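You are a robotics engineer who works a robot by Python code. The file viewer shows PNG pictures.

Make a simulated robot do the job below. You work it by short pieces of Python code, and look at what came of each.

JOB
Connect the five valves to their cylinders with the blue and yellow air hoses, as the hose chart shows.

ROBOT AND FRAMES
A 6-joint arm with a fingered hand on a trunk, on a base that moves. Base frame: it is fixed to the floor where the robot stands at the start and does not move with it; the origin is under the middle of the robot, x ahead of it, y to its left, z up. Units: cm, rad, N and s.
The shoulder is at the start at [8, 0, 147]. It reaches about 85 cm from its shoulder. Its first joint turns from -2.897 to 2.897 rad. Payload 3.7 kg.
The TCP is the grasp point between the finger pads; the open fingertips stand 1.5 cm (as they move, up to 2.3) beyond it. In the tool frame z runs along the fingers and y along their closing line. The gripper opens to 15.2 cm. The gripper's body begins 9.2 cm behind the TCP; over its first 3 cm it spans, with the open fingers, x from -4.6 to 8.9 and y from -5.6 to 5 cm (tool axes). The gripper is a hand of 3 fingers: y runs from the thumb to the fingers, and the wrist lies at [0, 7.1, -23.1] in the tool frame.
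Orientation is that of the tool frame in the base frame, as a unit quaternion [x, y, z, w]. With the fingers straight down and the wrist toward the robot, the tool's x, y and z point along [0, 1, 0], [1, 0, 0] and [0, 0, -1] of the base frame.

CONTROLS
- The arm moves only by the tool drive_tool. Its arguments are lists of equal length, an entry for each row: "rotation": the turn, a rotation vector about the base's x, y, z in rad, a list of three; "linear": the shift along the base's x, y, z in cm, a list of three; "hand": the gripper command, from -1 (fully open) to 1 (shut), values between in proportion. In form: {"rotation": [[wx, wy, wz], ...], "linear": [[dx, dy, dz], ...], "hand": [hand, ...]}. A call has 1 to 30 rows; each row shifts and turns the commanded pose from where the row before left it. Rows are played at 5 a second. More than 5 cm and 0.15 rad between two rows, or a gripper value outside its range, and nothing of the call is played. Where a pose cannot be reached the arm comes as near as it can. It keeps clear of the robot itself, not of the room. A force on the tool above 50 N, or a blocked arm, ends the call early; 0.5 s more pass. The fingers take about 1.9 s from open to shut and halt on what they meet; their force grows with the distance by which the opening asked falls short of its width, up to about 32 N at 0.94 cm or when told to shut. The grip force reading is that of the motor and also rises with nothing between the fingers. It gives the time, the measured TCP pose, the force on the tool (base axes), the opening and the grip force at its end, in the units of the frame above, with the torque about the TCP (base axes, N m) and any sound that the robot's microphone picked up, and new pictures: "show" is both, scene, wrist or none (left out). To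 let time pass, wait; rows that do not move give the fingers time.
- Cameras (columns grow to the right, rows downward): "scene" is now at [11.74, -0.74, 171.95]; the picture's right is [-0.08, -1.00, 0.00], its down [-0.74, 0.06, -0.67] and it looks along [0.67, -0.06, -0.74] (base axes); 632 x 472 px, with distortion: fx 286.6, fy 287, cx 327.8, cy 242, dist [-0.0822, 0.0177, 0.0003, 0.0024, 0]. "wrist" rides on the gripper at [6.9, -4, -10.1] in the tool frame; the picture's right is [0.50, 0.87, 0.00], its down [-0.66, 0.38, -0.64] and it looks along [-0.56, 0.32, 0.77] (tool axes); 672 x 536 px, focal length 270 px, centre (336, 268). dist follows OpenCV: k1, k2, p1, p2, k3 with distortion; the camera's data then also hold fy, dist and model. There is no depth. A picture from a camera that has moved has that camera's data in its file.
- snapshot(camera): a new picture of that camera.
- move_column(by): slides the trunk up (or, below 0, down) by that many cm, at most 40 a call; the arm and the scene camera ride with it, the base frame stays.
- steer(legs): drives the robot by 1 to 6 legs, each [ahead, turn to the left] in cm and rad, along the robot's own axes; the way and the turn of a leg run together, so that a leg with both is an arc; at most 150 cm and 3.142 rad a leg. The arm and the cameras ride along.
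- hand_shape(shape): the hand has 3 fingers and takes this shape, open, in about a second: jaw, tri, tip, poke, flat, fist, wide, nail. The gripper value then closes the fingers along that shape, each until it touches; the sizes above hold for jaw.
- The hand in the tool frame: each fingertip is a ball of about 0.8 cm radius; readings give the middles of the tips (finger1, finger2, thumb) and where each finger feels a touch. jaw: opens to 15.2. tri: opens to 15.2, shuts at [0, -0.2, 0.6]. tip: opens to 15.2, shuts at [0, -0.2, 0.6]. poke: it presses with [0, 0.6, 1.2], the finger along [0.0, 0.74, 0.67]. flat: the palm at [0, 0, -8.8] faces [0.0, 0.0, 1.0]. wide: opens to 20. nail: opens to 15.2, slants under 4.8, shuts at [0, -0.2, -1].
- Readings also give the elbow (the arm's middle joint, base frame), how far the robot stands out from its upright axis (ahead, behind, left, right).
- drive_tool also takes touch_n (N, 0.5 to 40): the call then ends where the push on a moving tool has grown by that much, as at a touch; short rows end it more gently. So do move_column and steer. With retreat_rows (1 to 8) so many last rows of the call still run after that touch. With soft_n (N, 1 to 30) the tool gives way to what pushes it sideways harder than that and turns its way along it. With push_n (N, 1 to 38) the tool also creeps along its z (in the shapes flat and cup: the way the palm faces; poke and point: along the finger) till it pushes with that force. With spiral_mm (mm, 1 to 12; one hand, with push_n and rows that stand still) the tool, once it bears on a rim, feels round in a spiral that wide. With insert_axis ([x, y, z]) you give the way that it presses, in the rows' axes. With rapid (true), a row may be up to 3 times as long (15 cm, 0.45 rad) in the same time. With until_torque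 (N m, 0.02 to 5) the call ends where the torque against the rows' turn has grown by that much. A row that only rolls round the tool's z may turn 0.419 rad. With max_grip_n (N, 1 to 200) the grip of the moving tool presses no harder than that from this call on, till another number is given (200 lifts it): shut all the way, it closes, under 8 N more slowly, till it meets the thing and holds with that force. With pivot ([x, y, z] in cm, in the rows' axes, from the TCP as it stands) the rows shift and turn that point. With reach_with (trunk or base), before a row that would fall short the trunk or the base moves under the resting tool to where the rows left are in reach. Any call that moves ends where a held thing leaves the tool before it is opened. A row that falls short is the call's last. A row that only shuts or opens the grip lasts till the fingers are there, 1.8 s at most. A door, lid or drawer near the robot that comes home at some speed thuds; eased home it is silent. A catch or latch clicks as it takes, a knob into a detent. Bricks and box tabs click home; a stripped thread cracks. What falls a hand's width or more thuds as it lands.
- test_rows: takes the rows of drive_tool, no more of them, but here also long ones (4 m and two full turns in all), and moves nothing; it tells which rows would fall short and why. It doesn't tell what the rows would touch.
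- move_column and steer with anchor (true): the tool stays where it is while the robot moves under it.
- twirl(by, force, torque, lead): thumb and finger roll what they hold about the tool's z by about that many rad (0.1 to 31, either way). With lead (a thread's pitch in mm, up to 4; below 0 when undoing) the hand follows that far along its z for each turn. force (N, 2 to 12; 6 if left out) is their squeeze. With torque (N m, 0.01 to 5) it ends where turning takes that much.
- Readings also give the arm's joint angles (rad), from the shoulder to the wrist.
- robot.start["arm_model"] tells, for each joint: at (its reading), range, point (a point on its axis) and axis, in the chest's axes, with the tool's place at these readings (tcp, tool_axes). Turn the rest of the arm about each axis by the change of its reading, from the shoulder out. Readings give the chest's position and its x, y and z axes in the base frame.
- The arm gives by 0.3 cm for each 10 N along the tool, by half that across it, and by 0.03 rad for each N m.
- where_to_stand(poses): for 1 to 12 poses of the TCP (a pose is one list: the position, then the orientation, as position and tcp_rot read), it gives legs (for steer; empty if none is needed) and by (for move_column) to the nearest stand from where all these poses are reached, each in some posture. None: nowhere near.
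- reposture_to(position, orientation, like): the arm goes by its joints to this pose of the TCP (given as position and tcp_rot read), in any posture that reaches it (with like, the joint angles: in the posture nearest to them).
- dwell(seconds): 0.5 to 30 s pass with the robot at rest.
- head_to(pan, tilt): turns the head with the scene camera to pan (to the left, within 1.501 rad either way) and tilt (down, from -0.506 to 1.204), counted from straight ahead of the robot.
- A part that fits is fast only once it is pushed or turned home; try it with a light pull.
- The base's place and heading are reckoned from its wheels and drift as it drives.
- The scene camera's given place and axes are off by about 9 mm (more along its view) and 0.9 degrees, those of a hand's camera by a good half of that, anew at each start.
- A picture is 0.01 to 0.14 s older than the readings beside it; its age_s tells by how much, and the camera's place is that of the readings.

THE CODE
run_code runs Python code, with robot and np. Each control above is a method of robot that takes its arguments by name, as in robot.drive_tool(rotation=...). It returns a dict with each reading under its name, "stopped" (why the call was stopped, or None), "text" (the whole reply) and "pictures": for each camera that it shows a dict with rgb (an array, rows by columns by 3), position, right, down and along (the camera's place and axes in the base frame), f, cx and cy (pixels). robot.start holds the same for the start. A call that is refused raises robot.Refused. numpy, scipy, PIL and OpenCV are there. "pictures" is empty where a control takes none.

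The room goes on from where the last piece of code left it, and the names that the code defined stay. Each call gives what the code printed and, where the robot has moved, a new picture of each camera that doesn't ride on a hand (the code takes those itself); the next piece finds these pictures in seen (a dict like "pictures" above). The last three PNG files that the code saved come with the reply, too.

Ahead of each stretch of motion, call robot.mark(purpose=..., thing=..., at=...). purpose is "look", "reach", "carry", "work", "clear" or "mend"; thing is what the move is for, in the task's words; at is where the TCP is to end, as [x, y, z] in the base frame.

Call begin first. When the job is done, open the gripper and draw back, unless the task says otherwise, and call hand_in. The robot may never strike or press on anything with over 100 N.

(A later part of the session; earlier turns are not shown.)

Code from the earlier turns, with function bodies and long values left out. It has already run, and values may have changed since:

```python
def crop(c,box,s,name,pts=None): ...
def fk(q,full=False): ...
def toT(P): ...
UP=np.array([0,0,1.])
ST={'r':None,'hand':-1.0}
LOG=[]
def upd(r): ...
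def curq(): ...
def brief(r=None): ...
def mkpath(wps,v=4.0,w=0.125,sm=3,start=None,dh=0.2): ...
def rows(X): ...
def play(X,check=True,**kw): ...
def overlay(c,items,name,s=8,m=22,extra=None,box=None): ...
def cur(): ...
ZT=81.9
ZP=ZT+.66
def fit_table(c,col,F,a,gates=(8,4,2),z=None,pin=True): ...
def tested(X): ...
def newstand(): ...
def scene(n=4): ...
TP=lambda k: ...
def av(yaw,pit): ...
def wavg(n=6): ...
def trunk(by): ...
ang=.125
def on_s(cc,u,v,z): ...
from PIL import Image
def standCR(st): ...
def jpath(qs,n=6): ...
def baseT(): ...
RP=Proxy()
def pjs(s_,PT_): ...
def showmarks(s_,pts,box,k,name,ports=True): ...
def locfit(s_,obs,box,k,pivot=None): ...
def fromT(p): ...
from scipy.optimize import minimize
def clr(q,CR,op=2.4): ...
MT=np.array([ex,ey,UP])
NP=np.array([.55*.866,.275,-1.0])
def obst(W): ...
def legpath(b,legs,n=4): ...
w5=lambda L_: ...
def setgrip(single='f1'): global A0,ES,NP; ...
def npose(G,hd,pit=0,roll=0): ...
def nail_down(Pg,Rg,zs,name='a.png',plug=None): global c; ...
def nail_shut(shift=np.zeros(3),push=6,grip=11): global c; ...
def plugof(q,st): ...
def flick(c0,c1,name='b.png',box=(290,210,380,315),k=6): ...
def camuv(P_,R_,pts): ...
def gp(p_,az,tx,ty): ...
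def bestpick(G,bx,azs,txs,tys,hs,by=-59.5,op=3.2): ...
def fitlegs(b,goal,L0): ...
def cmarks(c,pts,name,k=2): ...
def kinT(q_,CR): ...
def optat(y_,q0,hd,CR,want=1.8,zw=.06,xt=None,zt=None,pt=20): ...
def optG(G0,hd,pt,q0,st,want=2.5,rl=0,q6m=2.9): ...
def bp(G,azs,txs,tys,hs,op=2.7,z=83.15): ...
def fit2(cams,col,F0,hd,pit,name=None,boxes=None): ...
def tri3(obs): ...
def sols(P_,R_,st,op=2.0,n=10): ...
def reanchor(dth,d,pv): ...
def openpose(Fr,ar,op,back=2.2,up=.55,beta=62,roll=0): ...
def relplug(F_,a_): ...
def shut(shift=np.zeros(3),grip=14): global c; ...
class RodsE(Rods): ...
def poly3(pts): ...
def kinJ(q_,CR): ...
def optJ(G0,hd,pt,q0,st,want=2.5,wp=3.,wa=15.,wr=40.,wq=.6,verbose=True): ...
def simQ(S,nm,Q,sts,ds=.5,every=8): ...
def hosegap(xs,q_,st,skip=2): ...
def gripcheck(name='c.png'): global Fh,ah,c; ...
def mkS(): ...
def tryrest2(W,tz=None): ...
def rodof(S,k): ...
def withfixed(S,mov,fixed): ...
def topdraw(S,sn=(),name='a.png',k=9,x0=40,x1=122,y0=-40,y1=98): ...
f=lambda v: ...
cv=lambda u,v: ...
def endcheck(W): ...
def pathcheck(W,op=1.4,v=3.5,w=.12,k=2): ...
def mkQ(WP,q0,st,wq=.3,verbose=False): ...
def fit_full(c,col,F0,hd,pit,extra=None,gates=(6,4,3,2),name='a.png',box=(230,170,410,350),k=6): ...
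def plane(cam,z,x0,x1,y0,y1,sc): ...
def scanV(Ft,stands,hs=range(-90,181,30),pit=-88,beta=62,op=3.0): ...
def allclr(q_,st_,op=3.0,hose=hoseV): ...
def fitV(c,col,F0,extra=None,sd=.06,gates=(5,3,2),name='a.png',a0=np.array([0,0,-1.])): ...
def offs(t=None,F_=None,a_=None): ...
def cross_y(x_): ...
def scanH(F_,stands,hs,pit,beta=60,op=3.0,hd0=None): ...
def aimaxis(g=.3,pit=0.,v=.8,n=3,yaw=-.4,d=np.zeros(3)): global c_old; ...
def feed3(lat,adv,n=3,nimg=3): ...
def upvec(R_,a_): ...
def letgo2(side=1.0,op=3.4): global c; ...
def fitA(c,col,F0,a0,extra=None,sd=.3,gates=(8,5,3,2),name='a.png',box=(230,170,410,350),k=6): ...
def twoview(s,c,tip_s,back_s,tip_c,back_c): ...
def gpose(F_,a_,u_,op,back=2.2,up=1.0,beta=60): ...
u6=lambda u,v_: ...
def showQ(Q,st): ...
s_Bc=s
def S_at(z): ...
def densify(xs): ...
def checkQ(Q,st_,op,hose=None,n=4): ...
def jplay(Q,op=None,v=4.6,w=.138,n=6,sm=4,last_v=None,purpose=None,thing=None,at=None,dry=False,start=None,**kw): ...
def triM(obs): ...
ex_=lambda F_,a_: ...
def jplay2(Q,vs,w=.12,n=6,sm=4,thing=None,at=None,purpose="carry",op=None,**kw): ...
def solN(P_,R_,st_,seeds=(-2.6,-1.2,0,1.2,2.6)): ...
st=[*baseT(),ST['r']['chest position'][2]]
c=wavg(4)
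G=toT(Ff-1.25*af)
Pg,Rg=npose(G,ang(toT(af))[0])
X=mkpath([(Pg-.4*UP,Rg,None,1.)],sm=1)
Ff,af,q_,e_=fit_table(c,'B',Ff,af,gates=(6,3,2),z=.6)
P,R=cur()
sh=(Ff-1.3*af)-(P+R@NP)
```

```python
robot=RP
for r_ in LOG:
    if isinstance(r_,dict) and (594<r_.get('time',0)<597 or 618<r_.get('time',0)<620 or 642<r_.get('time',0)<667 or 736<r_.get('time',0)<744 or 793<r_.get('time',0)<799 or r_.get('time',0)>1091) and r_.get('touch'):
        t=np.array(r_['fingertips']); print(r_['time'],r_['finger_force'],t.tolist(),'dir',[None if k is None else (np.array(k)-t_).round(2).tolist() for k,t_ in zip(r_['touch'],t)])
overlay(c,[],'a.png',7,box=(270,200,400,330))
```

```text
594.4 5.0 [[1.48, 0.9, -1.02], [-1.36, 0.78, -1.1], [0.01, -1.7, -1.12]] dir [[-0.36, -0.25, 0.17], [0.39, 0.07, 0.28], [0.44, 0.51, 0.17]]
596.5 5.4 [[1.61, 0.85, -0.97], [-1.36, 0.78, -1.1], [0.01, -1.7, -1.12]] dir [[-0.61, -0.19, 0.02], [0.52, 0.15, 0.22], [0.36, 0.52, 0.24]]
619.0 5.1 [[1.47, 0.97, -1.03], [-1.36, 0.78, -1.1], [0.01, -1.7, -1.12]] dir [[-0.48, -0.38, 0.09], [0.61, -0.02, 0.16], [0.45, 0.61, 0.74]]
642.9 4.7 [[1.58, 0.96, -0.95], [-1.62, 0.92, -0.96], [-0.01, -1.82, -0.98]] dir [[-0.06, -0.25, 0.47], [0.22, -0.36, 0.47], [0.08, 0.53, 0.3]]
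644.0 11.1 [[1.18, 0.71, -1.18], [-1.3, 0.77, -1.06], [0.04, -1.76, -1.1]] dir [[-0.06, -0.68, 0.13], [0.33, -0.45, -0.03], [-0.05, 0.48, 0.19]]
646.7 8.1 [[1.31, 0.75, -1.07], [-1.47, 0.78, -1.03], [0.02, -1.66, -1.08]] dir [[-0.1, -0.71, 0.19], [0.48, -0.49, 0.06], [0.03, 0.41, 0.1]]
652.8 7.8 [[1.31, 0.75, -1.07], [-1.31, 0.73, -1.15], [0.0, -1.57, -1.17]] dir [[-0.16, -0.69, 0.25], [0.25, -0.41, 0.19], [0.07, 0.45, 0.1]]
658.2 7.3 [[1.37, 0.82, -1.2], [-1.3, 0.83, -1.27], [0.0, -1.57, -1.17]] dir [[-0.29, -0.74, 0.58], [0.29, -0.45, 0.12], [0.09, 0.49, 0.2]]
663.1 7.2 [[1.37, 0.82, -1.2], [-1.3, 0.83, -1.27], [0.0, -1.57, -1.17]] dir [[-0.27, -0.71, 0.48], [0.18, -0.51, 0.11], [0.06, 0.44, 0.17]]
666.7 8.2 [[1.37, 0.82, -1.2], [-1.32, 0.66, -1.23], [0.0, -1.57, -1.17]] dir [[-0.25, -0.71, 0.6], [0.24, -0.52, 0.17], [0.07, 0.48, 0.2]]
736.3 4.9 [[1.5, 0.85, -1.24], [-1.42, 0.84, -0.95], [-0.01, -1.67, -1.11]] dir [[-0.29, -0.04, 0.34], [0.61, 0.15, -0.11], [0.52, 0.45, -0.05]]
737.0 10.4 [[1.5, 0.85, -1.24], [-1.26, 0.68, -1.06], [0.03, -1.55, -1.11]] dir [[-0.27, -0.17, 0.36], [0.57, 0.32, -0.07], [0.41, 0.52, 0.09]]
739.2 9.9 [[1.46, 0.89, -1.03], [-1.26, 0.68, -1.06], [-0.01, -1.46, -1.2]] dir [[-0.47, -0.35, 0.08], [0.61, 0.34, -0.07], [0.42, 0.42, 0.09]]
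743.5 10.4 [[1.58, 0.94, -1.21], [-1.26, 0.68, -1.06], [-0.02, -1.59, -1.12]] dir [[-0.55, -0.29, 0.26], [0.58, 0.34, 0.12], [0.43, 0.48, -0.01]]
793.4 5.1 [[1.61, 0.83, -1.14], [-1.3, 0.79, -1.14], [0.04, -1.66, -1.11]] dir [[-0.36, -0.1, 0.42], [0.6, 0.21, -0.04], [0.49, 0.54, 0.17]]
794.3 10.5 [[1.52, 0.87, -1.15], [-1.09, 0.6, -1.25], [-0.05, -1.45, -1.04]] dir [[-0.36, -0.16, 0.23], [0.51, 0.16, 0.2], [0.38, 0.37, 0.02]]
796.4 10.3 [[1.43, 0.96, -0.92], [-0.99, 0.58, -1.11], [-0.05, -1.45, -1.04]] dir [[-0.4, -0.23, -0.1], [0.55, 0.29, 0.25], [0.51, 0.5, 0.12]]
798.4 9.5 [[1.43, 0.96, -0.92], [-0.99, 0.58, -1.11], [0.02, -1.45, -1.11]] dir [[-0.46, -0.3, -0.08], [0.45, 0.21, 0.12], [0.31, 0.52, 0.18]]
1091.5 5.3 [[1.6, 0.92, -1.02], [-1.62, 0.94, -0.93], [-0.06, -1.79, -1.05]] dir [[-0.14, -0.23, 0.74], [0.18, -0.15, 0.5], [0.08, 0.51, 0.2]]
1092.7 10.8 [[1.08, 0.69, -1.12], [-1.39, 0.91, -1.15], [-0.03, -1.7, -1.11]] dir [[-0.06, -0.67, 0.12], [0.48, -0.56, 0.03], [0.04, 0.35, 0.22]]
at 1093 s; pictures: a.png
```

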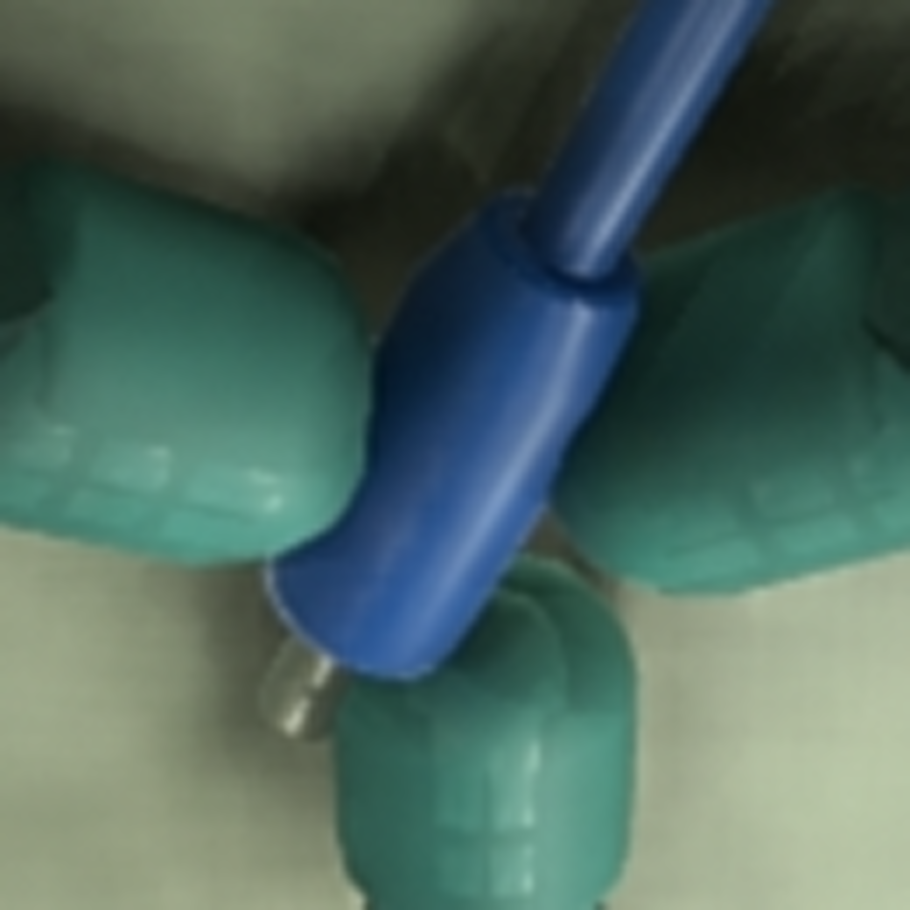

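```python
robot=RP
def kinN(q_,CR):
    P_,R_=fk(q_); return toT(CR[0]+CR[1]@(P_+R_@NP)),MT@CR[1]@R_@A0,(MT@CR[1]@R_)[:,2]
def optN(G0,hd,pt,q0,st_,want=2.5,wp=3.,wa=15.,wq=.4,env=True):
    CR=standCR(st_); a0=av(hd,pt); q0=np.array(q0,float); G0=np.array(G0,float)
    def cost(v):
        G,a_,z_=kinN(v,CR); return (((G-G0)/wp)**2).sum()+(np.degrees(np.linalg.norm(a_-a0))/wa)**2+wq*((v-q0)**2).sum()
    cons=[dict(type='ineq',fun=lambda v:np.array([x for k,x in clr(v,CR,1.8).items() if k!='cam-table'])-want)] if env else []
    o=minimize(cost,q0,method='SLSQP',bounds=[(-2.0,2.0),(-.28,2.0),(.5,2.48),(-2.2,2.2),(-1.92,-.35),(-2.85,2.85)],constraints=cons,options=dict(maxiter=40,eps=2e-3,ftol=.003))
    G,a_,z_=kinN(o.x,CR); cl_=clr(o.x,CR,1.8); cl_.pop('cam-table'); k=min(cl_,key=cl_.get)
    print(o.x.round(2),G.round(0),ang(a_).round(0),'z',z_.round(2),k,round(cl_[k],1)); return o.x
st=[*baseT(),ST['r']['chest position'][2]]; q0=curq(); stH=[*st[:3],147.5]
print('floor stand')
qa=optN((66,-67,10),165,8,q0,st,env=False)
qb=optN((74,-64,28),130,40,qa,st,env=False)
qc=optN((76,-60,50),100,60,qb,st,env=False)
print('trunk up'); G,a_,z_=kinN(qc,standCR(stH)); print(G)
qd=optN((78,-45,163),120,65,qc,stH)
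stL=[42.15,21.6,2.4,147.5]; stL2=[42.15,21.6,2.4,128]
print('lane',kinN(qd,standCR(stL)))
for S_ in (stL,stL2):
    q_=qd
    for G,hd,pt in (((90,82,160),180,60),((100,86,152),195,50),((92,83,135),205,40),((75,74,112),205,20),((56,63,90),205,5),((48,59,77),205,-10)): q_=optN(G,hd,pt,q_,S_,wq=.2)
    print()
```

```text
floor stand
[-0.23  0.57  0.58  0.86 -1.63  1.17] [ 66. -67.  10.] [165.   8.] z [-0.06  0.28 -0.96] arm-table 34.9
[-0.34  0.86  0.62  0.96 -1.7   2.25] [ 74. -64.  28.] [132.  40.] z [-0.38  0.52 -0.76] arm-shelf 23.4
[-0.42  1.21  0.5   1.11 -1.92  2.85] [ 77. -60.  49.] [117.  59.] z [-0.57  0.65 -0.51] arm-shelf 5.6
trunk up
[ 76.69 -60.22 127.08]
[-0.63  1.78  0.5   1.48 -1.76  2.85] [ 79. -45. 162.] [168.  33.] z [-0.29  0.68 -0.67] hand-wall 39.4
lane (array([ 75.61,  67.52, 161.66]), array([-0.68, -0.5 ,  0.54]), array([-0.7 ,  0.23, -0.67]))
[-0.65  1.52  0.5   1.55 -0.77  2.85] [ 90.  82. 160.] [-161.   50.] z [-0.46  0.88 -0.14] hand-board 13.5
[-0.69  1.34  0.5   2.04 -0.35  2.27] [ 99.  85. 152.] [-173.   52.] z [-0.09  1.    0.01] hand-board 3.2
[-0.67  1.07  0.5   2.2  -0.8   1.95] [ 91.  83. 135.] [-164.   43.] z [-0.33  0.94 -0.06] hand-board 7.2
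[-0.69  0.57  0.95  1.78 -1.2   1.8 ] [ 75.  74. 112.] [-157.   20.] z [-0.5   0.73 -0.46] arm-cyl 15.3
[-0.93  0.02  1.18  1.66 -1.03  1.3 ] [56. 63. 90.] [-155.    5.] z [-0.35  0.6  -0.73] arm-table 14.4
[-1.48  0.01  1.    1.26 -0.35  1.46] [48. 59. 77.] [-153.   -9.] z [ 0.02  0.28 -0.96] arm-table 12.0

[-0.73  1.74  0.5   1.56 -0.35  2.85] [ 91.  82. 160.] [-158.   43.] z [-0.22  0.96  0.16] hand-board 13.2
[-0.68  1.63  0.5   1.44 -0.35  2.85] [ 97.  82. 151.] [-173.   46.] z [-0.1   1.    0.03] hand-board 4.1
[-0.68  1.26  0.71  1.97 -0.62  2.38] [ 92.  83. 135.] [-157.   41.] z [-0.34  0.94  0.06] hand-board 6.7
[-0.69  0.56  1.48  1.82 -0.98  2.25] [ 75.  74. 112.] [-154.   20.] z [-0.49  0.85 -0.21] arm-table 14.5
[-0.88 -0.11  1.87  1.63 -1.06  1.8 ] [56. 63. 90.] [-155.    5.] z [-0.4   0.75 -0.52] arm-table 7.1
[-1.35 -0.28  1.88  0.98 -0.66  1.89] [48. 59. 77.] [-154.  -10.] z [-0.1   0.53 -0.84] arm-table 8.7
at 1093 s; pictures: none, as the robot has not moved
```

```python
robot=RP
for S_ in (stL,[42.15,21.6,2.4,135]):
    q_=np.array([-1.1,1.12,2.06,.16,-1.7,-1.6])
    for G,hd,pt in (((70,68,162),90,85),((90,82,158),160,75),((98,85,150),190,60),((91,83,133),205,42),((75,74,112),205,20),((56,63,90),205,-5),((49,60,76),205,-30)): q_=optN(G,hd,pt,q_,S_,wq=.2)
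    print()
```

```text
[-0.82  1.18  2.18  0.37 -1.86 -1.51] [ 70.  68. 162.] [81. 85.] z [-0.33  0.94 -0.07] arm-board 33.1
[-0.99  1.12  1.48 -0.65 -0.95 -1.44] [ 90.  82. 158.] [157.  76.] z [ 0.36  0.93 -0.01] hand-board 19.0
[-0.87  1.07  1.04 -1.08 -0.35 -0.86] [ 97.  85. 150.] [179.  66.] z [0.3  0.95 0.12] hand-board 8.7
[-1.08  0.85  0.65 -2.2  -1.07  0.51] [ 90.  82. 134.] [-156.   61.] z [0.51 0.75 0.43] hand-cyl 15.5
[-1.34  0.5   0.5  -2.2  -1.58  0.77] [ 74.  72. 114.] [-158.   59.] z [0.51 0.74 0.45] arm-table 16.4
[-1.63 -0.15  1.36 -2.2  -0.35 -1.18] [54. 63. 90.] [172. -18.] z [ 0.32  0.62 -0.72] arm-table 17.5
[-1.83  0.13  0.66 -2.2  -0.35 -1.42] [49. 60. 76.] [-158.  -33.] z [ 0.42  0.38 -0.82] arm-table 15.5

[-0.86  1.52  1.94  0.25 -1.92 -1.52] [ 70.  68. 162.] [106.  87.] z [-0.26  0.97 -0.05] arm-board 33.8
[-1.02  1.43  1.25 -0.72 -1.02 -1.45] [ 90.  82. 158.] [160.  75.] z [0.42 0.91 0.02] hand-board 19.5
[-0.92  1.3   0.89 -1.38 -0.49 -0.62] [ 98.  85. 150.] [-174.   63.] z [0.4  0.88 0.25] hand-board 9.3
[-0.98  0.84  1.09 -2.2  -0.59  0.29] [ 91.  83. 133.] [-160.   53.] z [0.31 0.85 0.43] hand-cyl 14.2
[-1.1   0.16  1.72 -2.2  -0.35 -0.07] [ 74.  74. 113.] [174.  48.] z [0.18 0.98 0.06] arm-table 14.6
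[-1.61 -0.28  1.76 -2.2  -0.35 -1.11] [54. 63. 90.] [168.  -9.] z [ 0.27  0.8  -0.54] arm-table 14.0
[-1.86 -0.21  1.35 -2.2  -0.35 -1.5 ] [48. 60. 76.] [-169.  -36.] z [ 0.36  0.66 -0.66] arm-table 12.2
at 1093 s; pictures: none, as the robot has not moved
```

```python
robot=RP
print('floor stand')
qa=optN((66,-66,11),180,8,q0,st,env=False)
qb0=optN((70,-60,22),265,25,[-.5,.1,1.6,.3,-1.3,-.3],st,env=False)
qb=optN((72,-52,33),-15,62,[-.6,-.05,1.94,.14,-.82,-1.72],st,env=False)
print('trunk up',kinN(qb,standCR(stH))[0])
qc=optN((73,-50,160),10,82,[-.6,1.12,2.06,.16,-1.7,-1.57],stH)
legsE=[[48,.811]]; pE=legpath(baseT(),legsE); print(pE.round(1)); stE=[*pE[-1],147.5]
qd=optN((51,-28,160),100,80,[-1.7,1.12,2.2,.16,-1.8,-1.57],stE,wa=25)
print('before drive',kinN(qd,standCR(stH))[0],[kinN(qd,standCR([*p_,147.5]))[0].round(0) for p_ in pE])
QE=[qd]
for G,hd,pt in (((52,-28,136),80,70),((66,-27,126),50,60),((85,-26,112),30,45),((102,-26,101),15,28)): QE.append(optN(G,hd,pt,QE[-1],stE,wa=20,wq=.3))
for h in (147.5,138,133,130): print(h); optN((114,-26,83),6,3,QE[-1],[*stE[:3],h],env=False,wp=.5,wa=5,wq=.1)
```

```text
floor stand
[-0.36  0.55  0.73  0.67 -1.75  1.13] [ 66. -66.  11.] [-180.    7.] z [-0.13  0.11 -0.99] arm-table 34.4
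[-0.93 -0.14  1.89 -0.45 -1.34  0.08] [ 70. -60.  22.] [-93.  23.] z [ 0.91 -0.2  -0.37] arm-table 35.1
[-0.65 -0.15  2.09  0.18 -0.84 -1.65] [ 72. -52.  33.] [-15.  63.] z [ 0.73  0.63 -0.27] arm-table 34.8
trunk up [ 72.12 -51.98 110.74]
[-0.51  1.13  2.31  0.64 -1.92 -1.38] [ 73. -50. 160.] [10. 84.] z [ 0.54  0.84 -0.07] arm-shelf 41.7
[[ 31.9 -58.1 -34.9]
 [ 42.4 -64.  -23.3]
 [ 53.8 -67.6 -11.6]
 [ 65.7 -68.8  -0. ]]
[-1.72  1.09  2.36  0.44 -1.92 -1.38] [ 51. -28. 160.] [79. 84.] z [-0.95  0.31 -0.01] arm-shelf 35.7
before drive [ 42.4  -11.37 159.89] [array([ 43., -16., 160.]), array([ 45., -20., 160.]), array([ 48., -24., 160.]), array([ 51., -28., 160.])]
[-1.73  0.38  2.48  0.33 -1.62 -1.46] [ 52. -28. 136.] [85. 68.] z [-0.92  0.37 -0.11] arm-shelf 28.7
[-1.41 -0.04  2.46  0.32 -1.24 -1.39] [ 66. -27. 126.] [49. 59.] z [-0.72  0.7  -0.03] arm-shelf 21.2
[-1.25 -0.07  2.23 -0.21 -1.36 -1.03] [ 85. -26. 112.] [31. 45.] z [-0.11  0.92 -0.38] hand-cyl 18.6
[-0.96  0.19  1.66 -0.24 -1.36 -0.9 ] [102. -26. 101.] [14. 31.] z [ 0.15  0.8  -0.58] hand-cyl 6.8
147.5
[-0.78  0.54  0.5  -0.25 -0.64 -0.55] [112. -28.  86.] [-7. 22.] z [ 0.32  0.76 -0.57] hand-board 6.0
138
[-0.68  0.67  0.62  0.06 -1.04 -0.96] [114. -26.  83.] [2. 9.] z [ 0.08  0.78 -0.62] hand-board 4.4
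133
[-0.7   0.65  0.88  0.   -1.35 -0.94] [114. -26.  83.] [4. 8.] z [ 0.05  0.73 -0.69] hand-board 4.4
130
[-0.67  0.62  1.03  0.07 -1.45 -0.97] [114. -26.  83.] [3. 7.] z [ 0.04  0.77 -0.64] hand-board 4.4
at 1093 s; pictures: none, as the robot has not moved
```

```python
robot=RP
qa=np.array([-.38,.42,1.1,.5,-1.65,1.15]); qm1=np.array([-.62,.12,1.7,-.05,-1.45,0.]); qb=np.array([-.62,-.02,1.96,.14,-.84,-1.7])
Ql=[q0,qa,qm1,qb]
for i in range(3):
    for t in (.33,.66,1): G,a_,z_=kinN(Ql[i]*(1-t)+Ql[i+1]*t,standCR(st)); print(G.round(0),ang(a_).round(0),z_.round(2))
P,R=cur(); ps=jpath(Ql,6)
X=mkpath([(P+1.5*UP,R,None,.7)]+[(P_,R_,None,2.5) for P_,R_ in ps[1:]],w=.135,sm=3,start=(P-.1*UP,R)); print(len(X)); tested(X); print('ok')
```

```text
[ 65. -68.   4.] [170.  -2.] [ 0.03 -0.05 -1.  ]
[ 68. -69.   8.] [175.  -4.] [ 0.06 -0.12 -0.99]
[ 70. -71.  12.] [179.  -5.] [ 0.08 -0.19 -0.98]
[ 73. -71.  14.] [-155.  -14.] [ 0.4  -0.34 -0.85]
[ 76. -70.  17.] [-127.  -12.] [ 0.67 -0.34 -0.66]
[ 77. -67.  22.] [-102.    3.] [ 0.85 -0.2  -0.48]
[ 79. -61.  26.] [-74.  17.] [ 0.93  0.17 -0.31]
[ 78. -57.  30.] [-49.  40.] [ 0.85  0.46 -0.25]
[ 76. -55.  32.] [-6. 63.] [ 0.74  0.59 -0.33]
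36
ok
at 1093 s; pictures: scene
```

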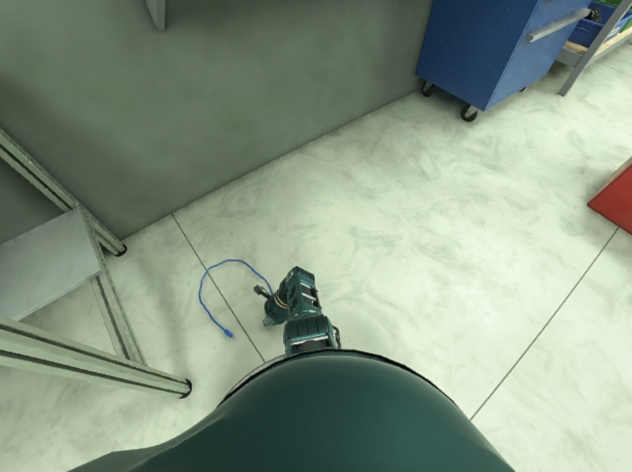

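```python
robot=RP
Ql=[q0]
for G,hd,pt,seed in (((67,-67,13),178,10,[-.35,.55,.8,.7,-1.75,1.15]),((71,-64,24),225,14,[-.7,.3,1.5,.1,-1.8,.8]),((74,-59,32),280,30,[-.8,.1,1.8,-.3,-1.4,-.1]),((76,-55,35),-15,62,[-.62,0,1.96,.14,-.84,-1.6])):
    Ql.append(optN(G,hd,pt,seed,st,env=False,wa=8,wq=.4))
for i in range(len(Ql)-1):
    for t in (.33,.66,1): G,a_,z_=kinN(Ql[i]*(1-t)+Ql[i+1]*t,standCR(st)); print(G.round(0),ang(a_).round(0),z_.round(2))
P,R=cur(); ps=jpath(Ql,6)
X=mkpath([(P+1.5*UP,R,None,.7)]+[(P_,R_,None,2.8) for P_,R_ in ps[1:]],w=.135,sm=3,start=(P-.1*UP,R)); print(len(X)); tested(X); print('ok')
```

```text
[-0.41  0.54  0.88  0.57 -1.8   1.29] [ 67. -67.  13.] [178.  10.] z [-0.18 -0.03 -0.98] arm-table 34.2
[-0.99  0.16  1.69 -0.47 -1.79  0.81] [ 71. -64.  24.] [-135.   14.] z [ 0.54 -0.71 -0.45] arm-table 35.2
[-0.91  0.01  2.1  -0.45 -1.6  -0.32] [ 74. -59.  32.] [-80.  30.] z [ 0.92 -0.07 -0.37] arm-table 34.6
[-0.62 -0.01  2.06  0.1  -0.96 -1.59] [ 76. -55.  35.] [-15.  62.] z [ 0.76  0.57 -0.31] hand-shelf 34.5
[ 65. -67.   4.] [170.   3.] [-0.05  0.01 -1.  ]
[ 66. -67.   8.] [174.   6.] [-0.11  0.   -0.99]
[ 67. -67.  13.] [178.  10.] [-0.18 -0.03 -0.98]
[ 68. -67.  13.] [-164.    6.] [ 0.   -0.4  -0.92]
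[ 70. -66.  17.] [-148.    8.] [ 0.27 -0.63 -0.73]
[ 71. -64.  24.] [-135.   14.] [ 0.54 -0.71 -0.45]
[ 73. -63.  26.] [-116.   16.] [ 0.74 -0.51 -0.43]
[ 74. -61.  29.] [-98.  22.] [ 0.87 -0.29 -0.4 ]
[ 74. -59.  32.] [-80.  30.] [ 0.92 -0.07 -0.37]
[ 76. -56.  32.] [-58.  37.] [ 0.9   0.25 -0.36]
[ 76. -55.  33.] [-39.  48.] [ 0.83  0.46 -0.32]
[ 76. -55.  35.] [-15.  62.] [ 0.76  0.57 -0.31]
37
ok
at 1093 s; pictures: scene
```

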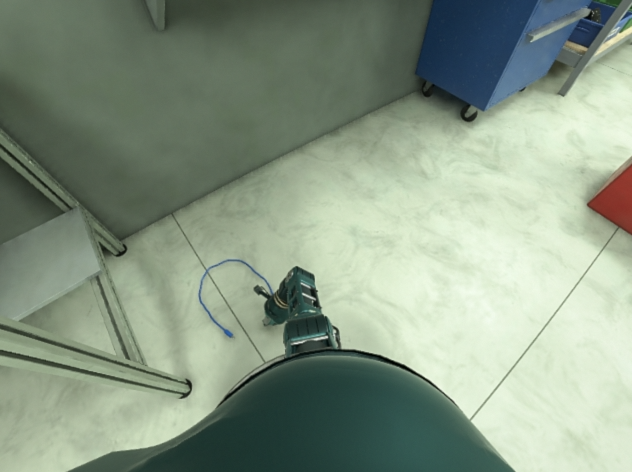

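```python
robot=RP
c_old=c; ATL=fromT([114,-26,83.])
robot.mark(purpose="mend",thing="the fallen blue hose, back onto the table",at=ATL.tolist())
def tq():
    r_=ST['r']; t=np.array(r_['fingertips']); print('rad',np.hypot(t[:,0],t[:,1]).round(2),'dir',[None if k is None else (np.array(k)-t_).round(2).tolist() for k,t_ in zip(r_.get('touch',[None]*3),t)],'ff',r_['finger_force'])
r=play(X[:10],max_grip_n=8.5); tq()
if not r['stopped'] and all(k is not None for k in r.get('touch',[None])):
    r=play(X[9:]); brief(); tq()
c=wavg(3); flick(c_old,c,'a.png',box=(280,200,400,330))
```

```text
rad [1.41 1.66 1.7 ] dir [[-0.04, -0.57, -0.03], [0.51, -0.52, -0.03], [0.13, 0.59, 0.14]] ff 5.6
t 1101.0 stop None P [62.215, -70.6, 34.78] F [-0.2, -0.0, -0.2] w 1.73 ff 6.3 q [-0.62, -0.01, 0.0, 2.061, 0.101, -0.967, -1.587] chest z 69.7
   fingertips [[1.26, 0.79, -1.06], [-1.39, 0.91, -1.15], [-0.03, -1.7, -1.11]]
   touch [[1.21, 0.1, -0.78], [-0.84, 0.51, -1.06], [0.1, -1.16, -1.03]]
   joints allow a turn about the tool's z of [5.061, -0.698]
rad [1.49 1.66 1.7 ] dir [[-0.05, -0.69, 0.28], [0.55, -0.4, 0.09], [0.13, 0.54, 0.08]] ff 6.3
at 1101 s; pictures: scene, a.png
```

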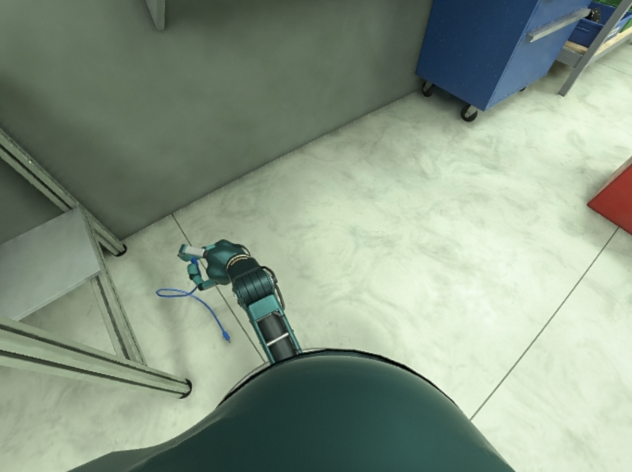

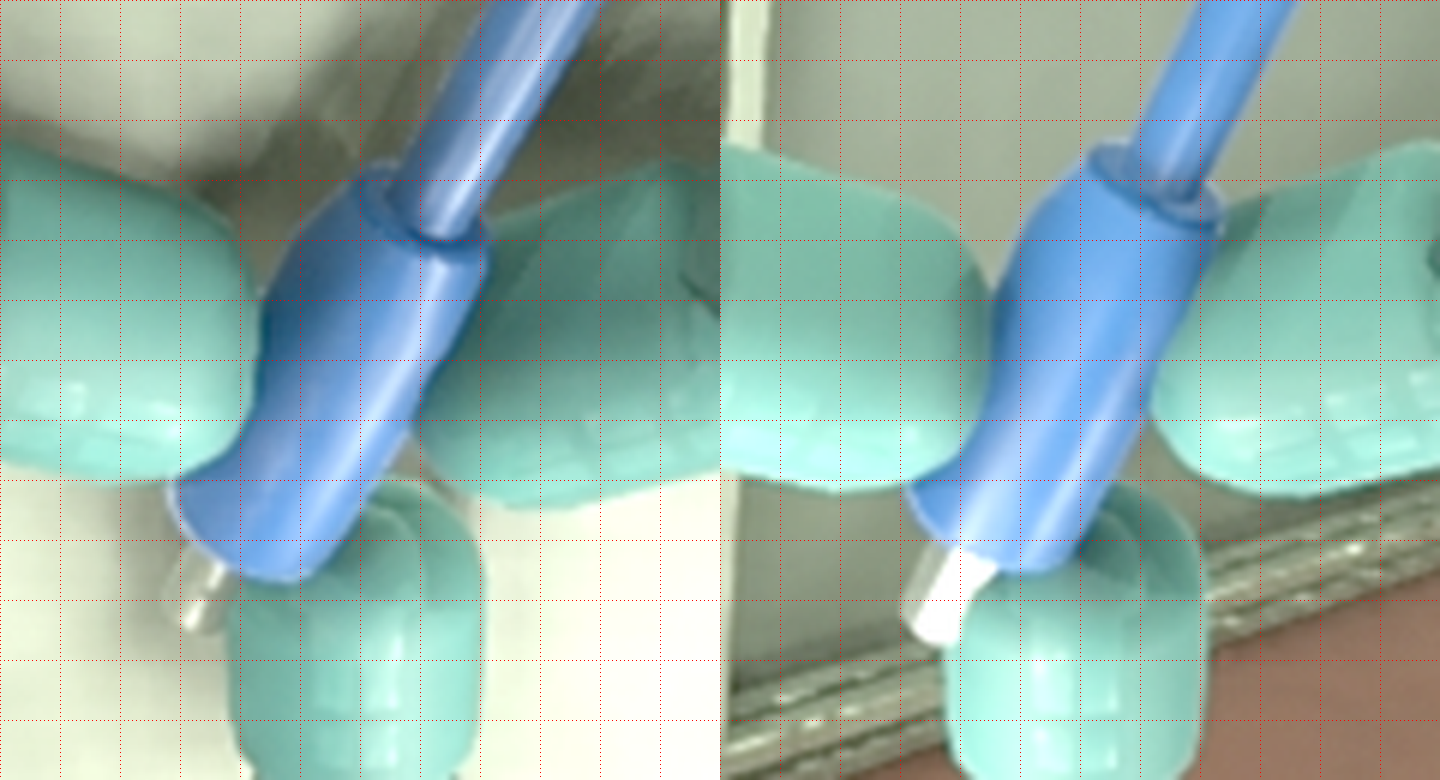

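```python
robot=RP
c_old=c
r=upd(robot.drive_tool(rotation=[[0,0,0]],linear=[[0,0,.5]],hand=[1.],max_grip_n=11)); tq()
r=trunk(40.); tq()
if not r['stopped']: r=trunk(37.7); tq()
st=[*baseT(),ST['r']['chest position'][2]]
c=wavg(3); flick(c_old,c,'a.png',box=(280,200,400,330))
```

```text
rad [1.53 1.55 1.67] dir [[-0.21, -0.7, 0.54], [0.44, -0.35, -0.04], [0.13, 0.63, -0.04]] ff 7.7
t 1110.7 stop None P [62.335, -70.519, 75.22] F [0.4, 0.2, 0.3] w 1.69 ff 7.8 q [-0.623, -0.005, 0.0, 2.08, 0.096, -0.993, -1.578] chest z 109.47
   fingertips [[1.34, 0.73, -1.17], [-1.36, 0.74, -1.09], [-0.05, -1.67, -1.0]]
   touch [[1.11, 0.15, -0.84], [-1.09, 0.2, -1.1], [0.04, -0.97, -1.06]]
rad [1.53 1.55 1.67] dir [[-0.23, -0.58, 0.33], [0.27, -0.54, -0.01], [0.09, 0.7, -0.06]] ff 7.8
t 1115.8 stop None P [62.245, -70.55, 112.87] F [0.2, 0.6, 0.0] w 1.67 ff 7.3 q [-0.623, -0.007, 0.0, 2.073, 0.098, -0.984, -1.58] chest z 147.34
   fingertips [[1.26, 0.73, -1.1], [-1.36, 0.74, -1.09], [-0.05, -1.67, -1.0]]
   touch [[1.16, 0.22, -0.81], [-0.96, 0.3, -1.08], [0.18, -0.96, -1.11]]
rad [1.46 1.55 1.67] dir [[-0.1, -0.51, 0.29], [0.4, -0.44, 0.01], [0.23, 0.71, -0.11]] ff 7.3
at 1116 s; pictures: scene, a.png
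```

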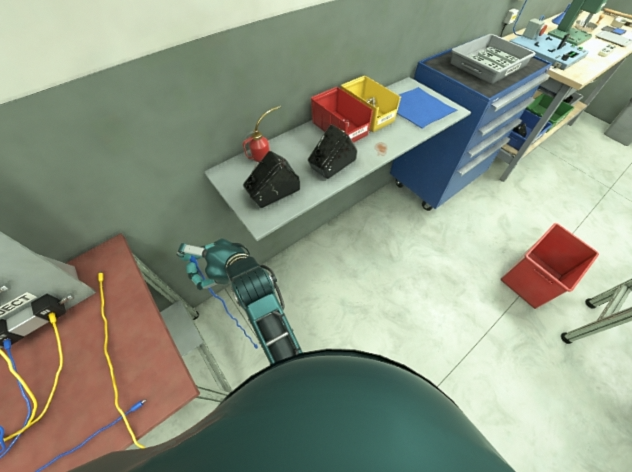

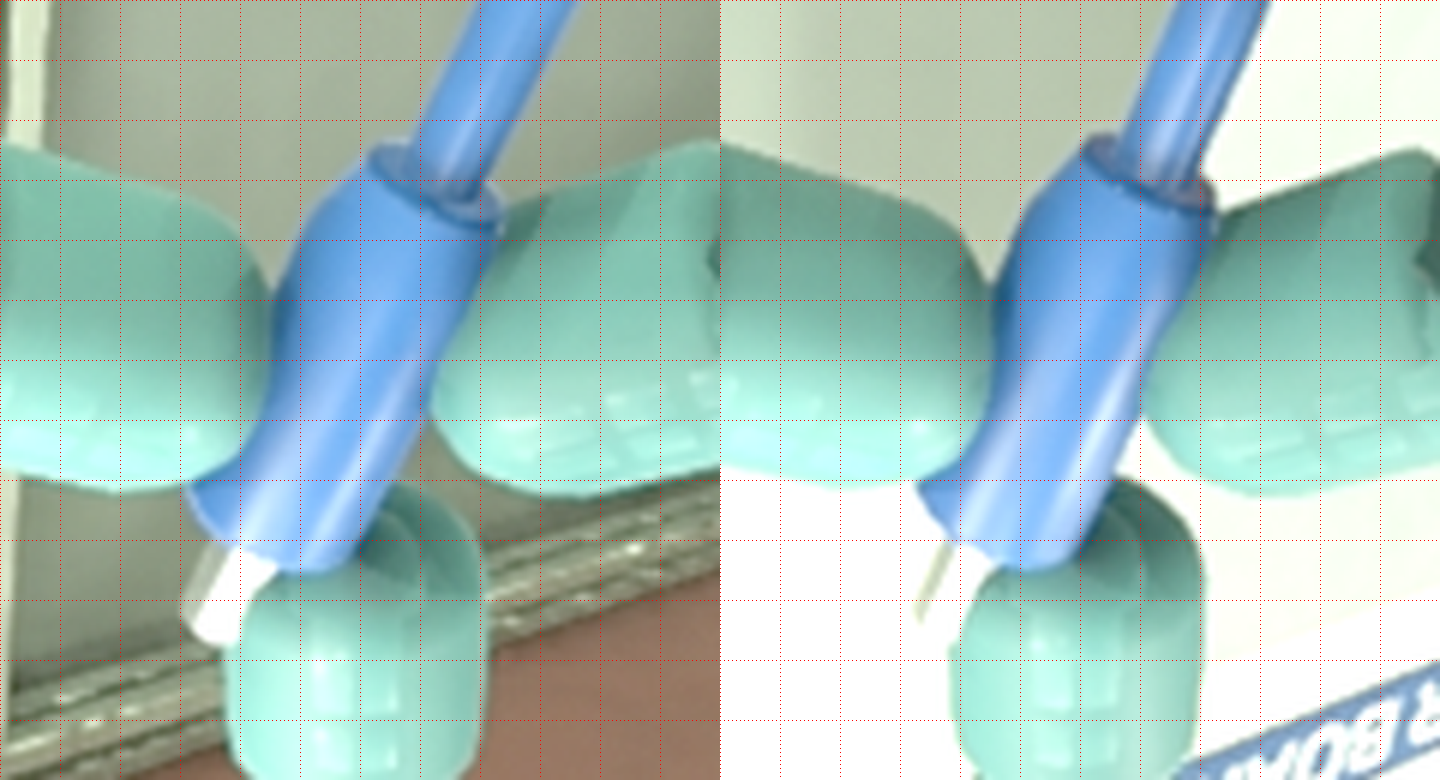

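```python
robot=RP
s=scene(6)
# landmarks as measured from the lane stand
LMK={'fr':(61.5,-33.3,81.9),'br':(130.5,-33.3,81.9),'b4r':tuple(on_s(s_Bc,514.5,381.7,ZP)),'yb':tuple(on_s(s_Bc,494,224,ZP))}
print({k:np.round(v,1) for k,v in LMK.items()},on_s(s_Bc,571.7,421,ZT),on_s(s_Bc,517,196,ZT))
showmarks(s,list(LMK.values()),(0,210,240,472),4,'a.png')
crop(s_Bc,(470,190,580,430),4,'b.png',pts=pjs(s_Bc,list(LMK.values())));
```

```text
{'fr': array([ 61.5, -33.3,  81.9]), 'br': array([130.5, -33.3,  81.9]), 'b4r': array([ 67.8, -20.7,  82.6]), 'yb': array([114.8, -22.8,  82.6])} [ 60.97 -33.16  81.9 ] [129.41 -33.84  81.9 ]
at 1117 s; pictures: a.png, b.png
```

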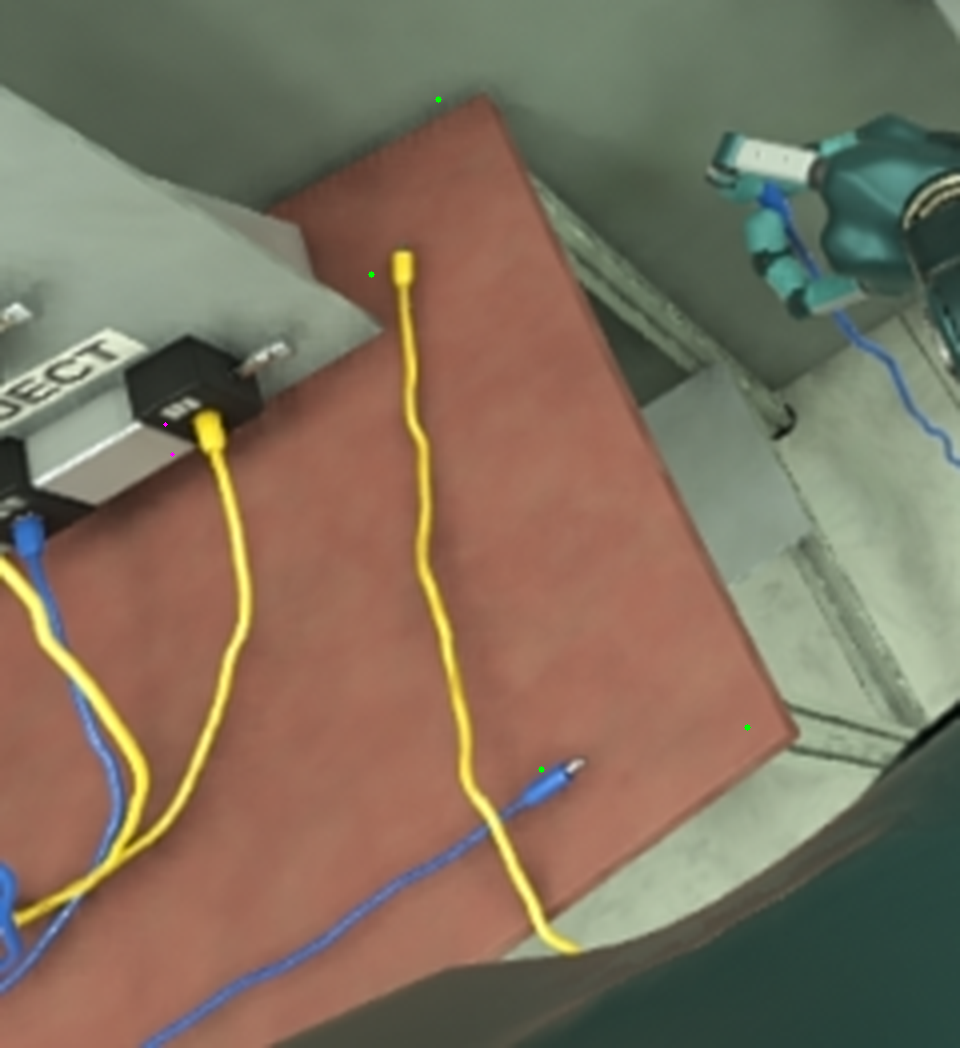

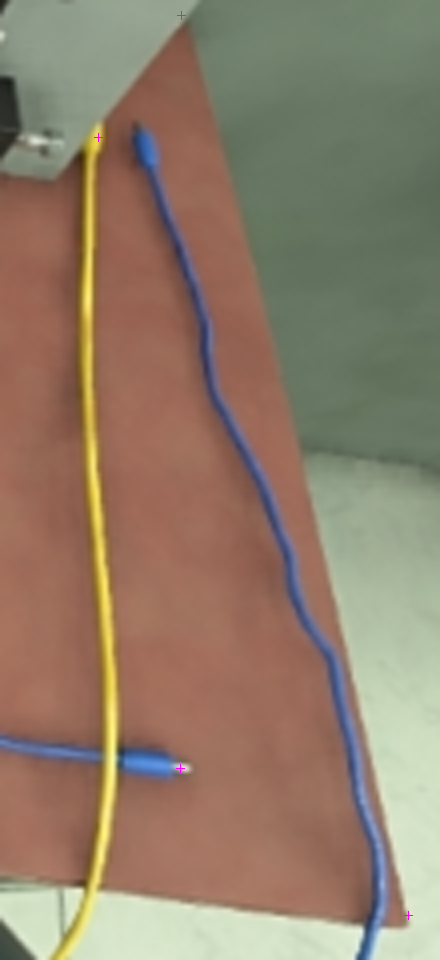

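```python
robot=RP
obs=[(LMK['fr'],(797,733)),(LMK['br'],(484,95)),(LMK['b4r'],(573,767)),(TP('EJECT_IN')-[2.86,0,0],(213,449))]
v,pv=locfit(s,obs,(0,210,240,472),4)
reanchor(np.degrees(v[0]),v[1:],pv); upd(robot.dwell(seconds=.5)) if False else None
s=scene(4); showmarks(s,list(LMK.values()),(0,210,240,472),4,'a.png'); print(baseT(),toT(cur()[0]))
```

```text
dth 1.14 d [2.43 1.37] res [-2.5 -0.1 -1.3 -0.2  1.9  1.1  0.9 -0.6]
base [ 25.24 -48.97 -45.34]
[ 25.24 -48.97 -45.34] [ 79.14 -52.16 112.87]
at 1117 s; pictures: a.png
```

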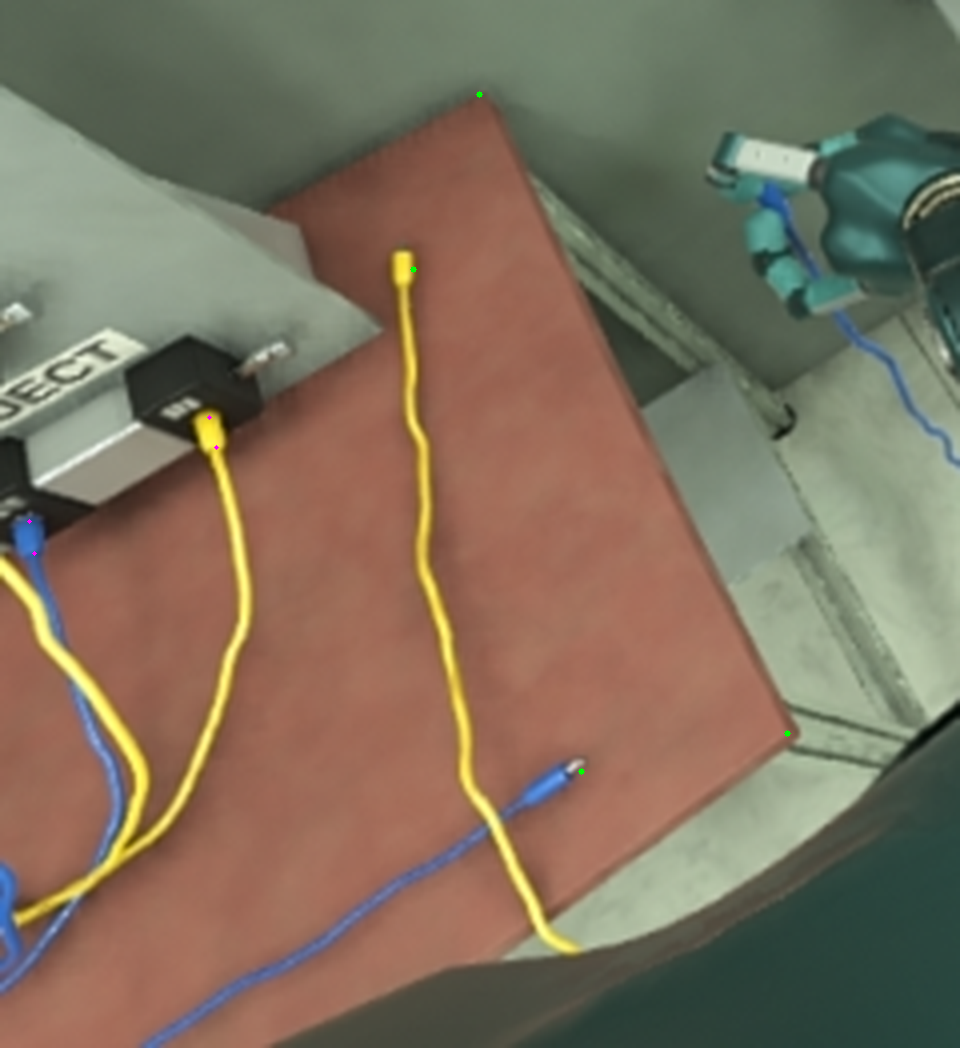

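```python
robot=RP
st=[*baseT(),ST['r']['chest position'][2]]; q0=curq()
legsE=[[46,.791]]; pE=legpath(baseT(),legsE); stE=[*pE[-1],st[3]]; print(pE.round(1))
qc=optN((76,-49,160),10,82,[-.6,1.12,2.1,.3,-1.7,-1.5],st,wa=20)
qd=optN((51,-27,160),90,82,[-1.7,1.12,2.2,.3,-1.8,-1.45],stE,wa=20)
Qh=[q0,qc,qd]
for i in range(2):
    for t in (.25,.5,.75,1): G,a_,z_=kinN(Qh[i]*(1-t)+Qh[i+1]*t,standCR(st)); print(G.round(0),ang(a_).round(0),z_.round(2))
r=jplay2(Qh,[4.,3.6],w=.11,n=8,purpose="mend",thing="the fallen blue hose, back onto the table",at=ATL); tq()
if not r['stopped']:
    r=upd(robot.steer(legs=legsE)); newstand(); brief(); tq(); print(baseT())
c=wavg(3); flick(c_old,c,'a.png',box=(280,200,400,330))
```

```text
[[ 34.1 -56.3 -34. ]
 [ 44.2 -61.8 -22.7]
 [ 55.2 -65.1 -11.4]
 [ 66.6 -66.3  -0. ]]
[-0.49  1.13  2.31  0.62 -1.92 -1.38] [ 76. -49. 160.] [ 9. 84.] z [ 0.56  0.83 -0.07] arm-shelf 39.7
[-1.7   1.1   2.34  0.57 -1.9  -1.33] [ 51. -27. 160.] [82. 84.] z [-0.98  0.21 -0.01] arm-shelf 35.7
[ 84. -53. 127.] [-29.  66.] [ 0.74  0.65 -0.15]
[ 85. -52. 140.] [-36.  71.] [ 0.69  0.72 -0.04]
[ 82. -50. 151.] [-34.  77.] [ 0.61  0.79 -0.02]
[ 76. -49. 160.] [ 9. 84.] [ 0.56  0.83 -0.07]
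[ 72. -36. 160.] [15. 84.] [ 0.3   0.95 -0.05]
[ 65. -24. 160.] [22. 84.] [ 0.01  1.   -0.04]
[ 55. -16. 160.] [29. 84.] [-0.28  0.96 -0.02]
[ 42. -10. 160.] [37. 84.] [-0.54  0.84 -0.01]
rows 31
t 1125.0 stop None P [38.295, -19.181, 160.06] F [-1.31, 0.27, -0.4] w 1.67 ff 7.6 q [-1.705, 1.1, 0.0, 2.337, 0.56, -1.899, -1.339] chest z 147.34
   fingertips [[1.26, 0.73, -1.1], [-1.36, 0.74, -1.09], [-0.05, -1.67, -1.0]]
   touch [[1.16, 0.1, -0.7], [-0.96, 0.29, -1.15], [0.09, -1.15, -1.05]]
   joints allow a turn about the tool's z of [0.175, -1.396]
rad [1.46 1.55 1.67] dir [[-0.1, -0.63, 0.4], [0.4, -0.45, -0.06], [0.14, 0.52, -0.05]] ff 7.6
t 1128.4 stop None P [41.662, -37.703, 160.06] F [0.22, -0.79, -0.2] w 1.67 ff 7.8 q [-1.702, 1.098, 0.0, 2.335, 0.562, -1.895, -1.339] chest z 147.38
   fingertips [[1.26, 0.73, -1.1], [-1.36, 0.74, -1.09], [-0.05, -1.67, -1.0]]
   touch [[1.17, 0.12, -0.68], [-1.0, 0.29, -1.11], [0.12, -1.12, -0.98]]
rad [1.46 1.55 1.67] dir [[-0.09, -0.61, 0.42], [0.36, -0.45, -0.02], [0.17, 0.55, 0.02]] ff 7.8
[ 65.92 -66.41   0.21]
at 1129 s; pictures: scene, a.png
```

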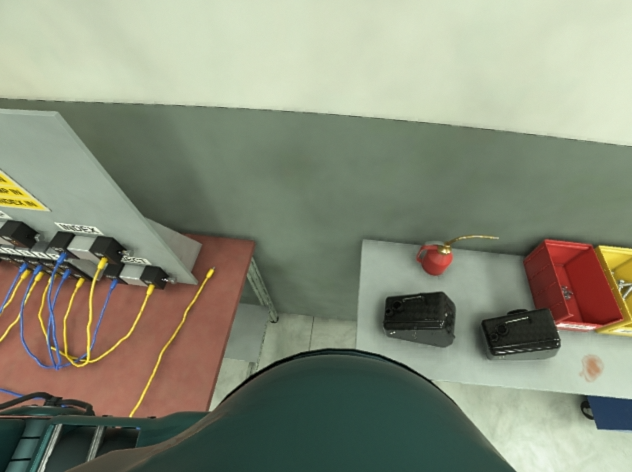

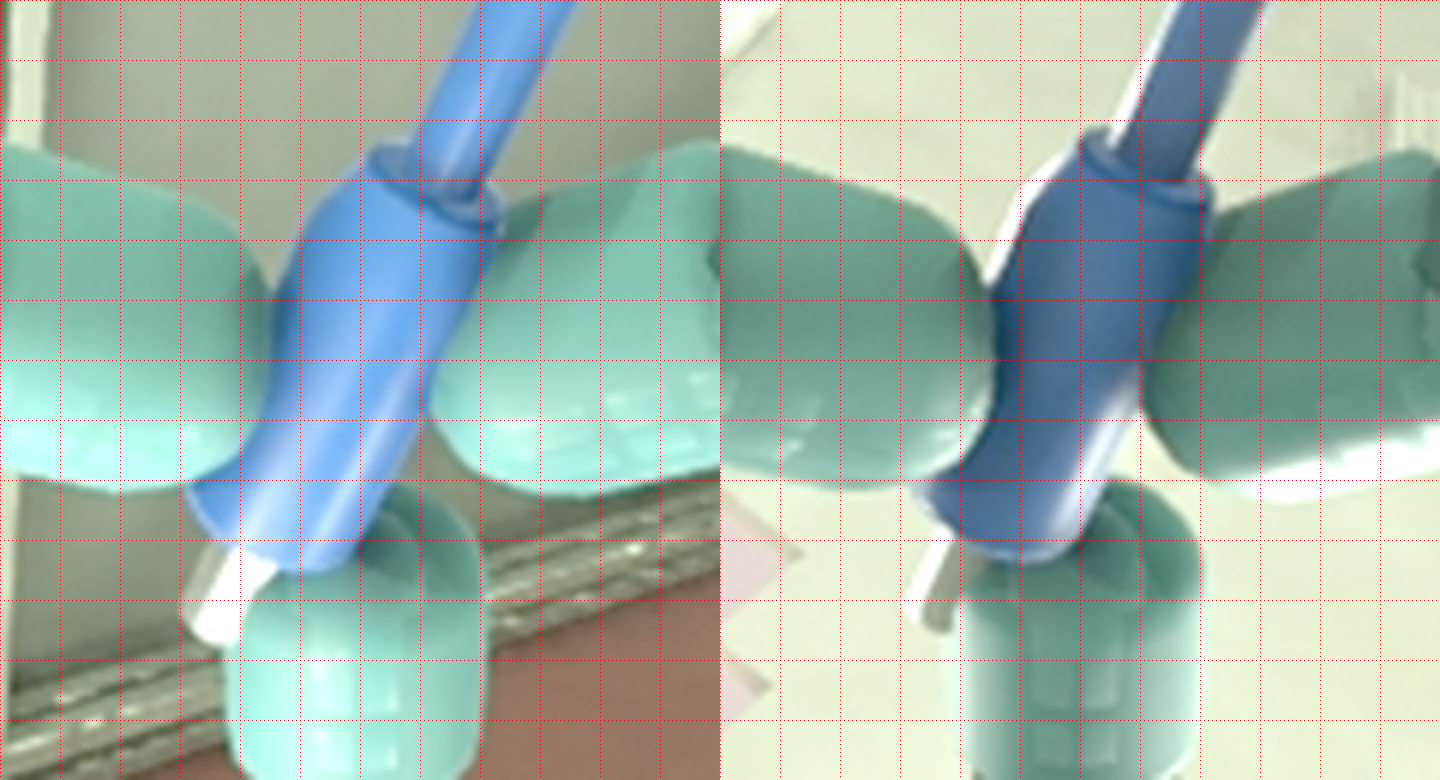

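```python
robot=RP
s=scene(6); showmarks(s,list(LMK.values())+[(x_,-33.3,81.9) for x_ in (80,100,115)],(0,200,280,440),4,'a.png')
Image.fromarray(c['rgb']).resize((1008,804),Image.LANCZOS).save('b.png')
```

```text
at 1132 s; pictures: a.png, b.png
```

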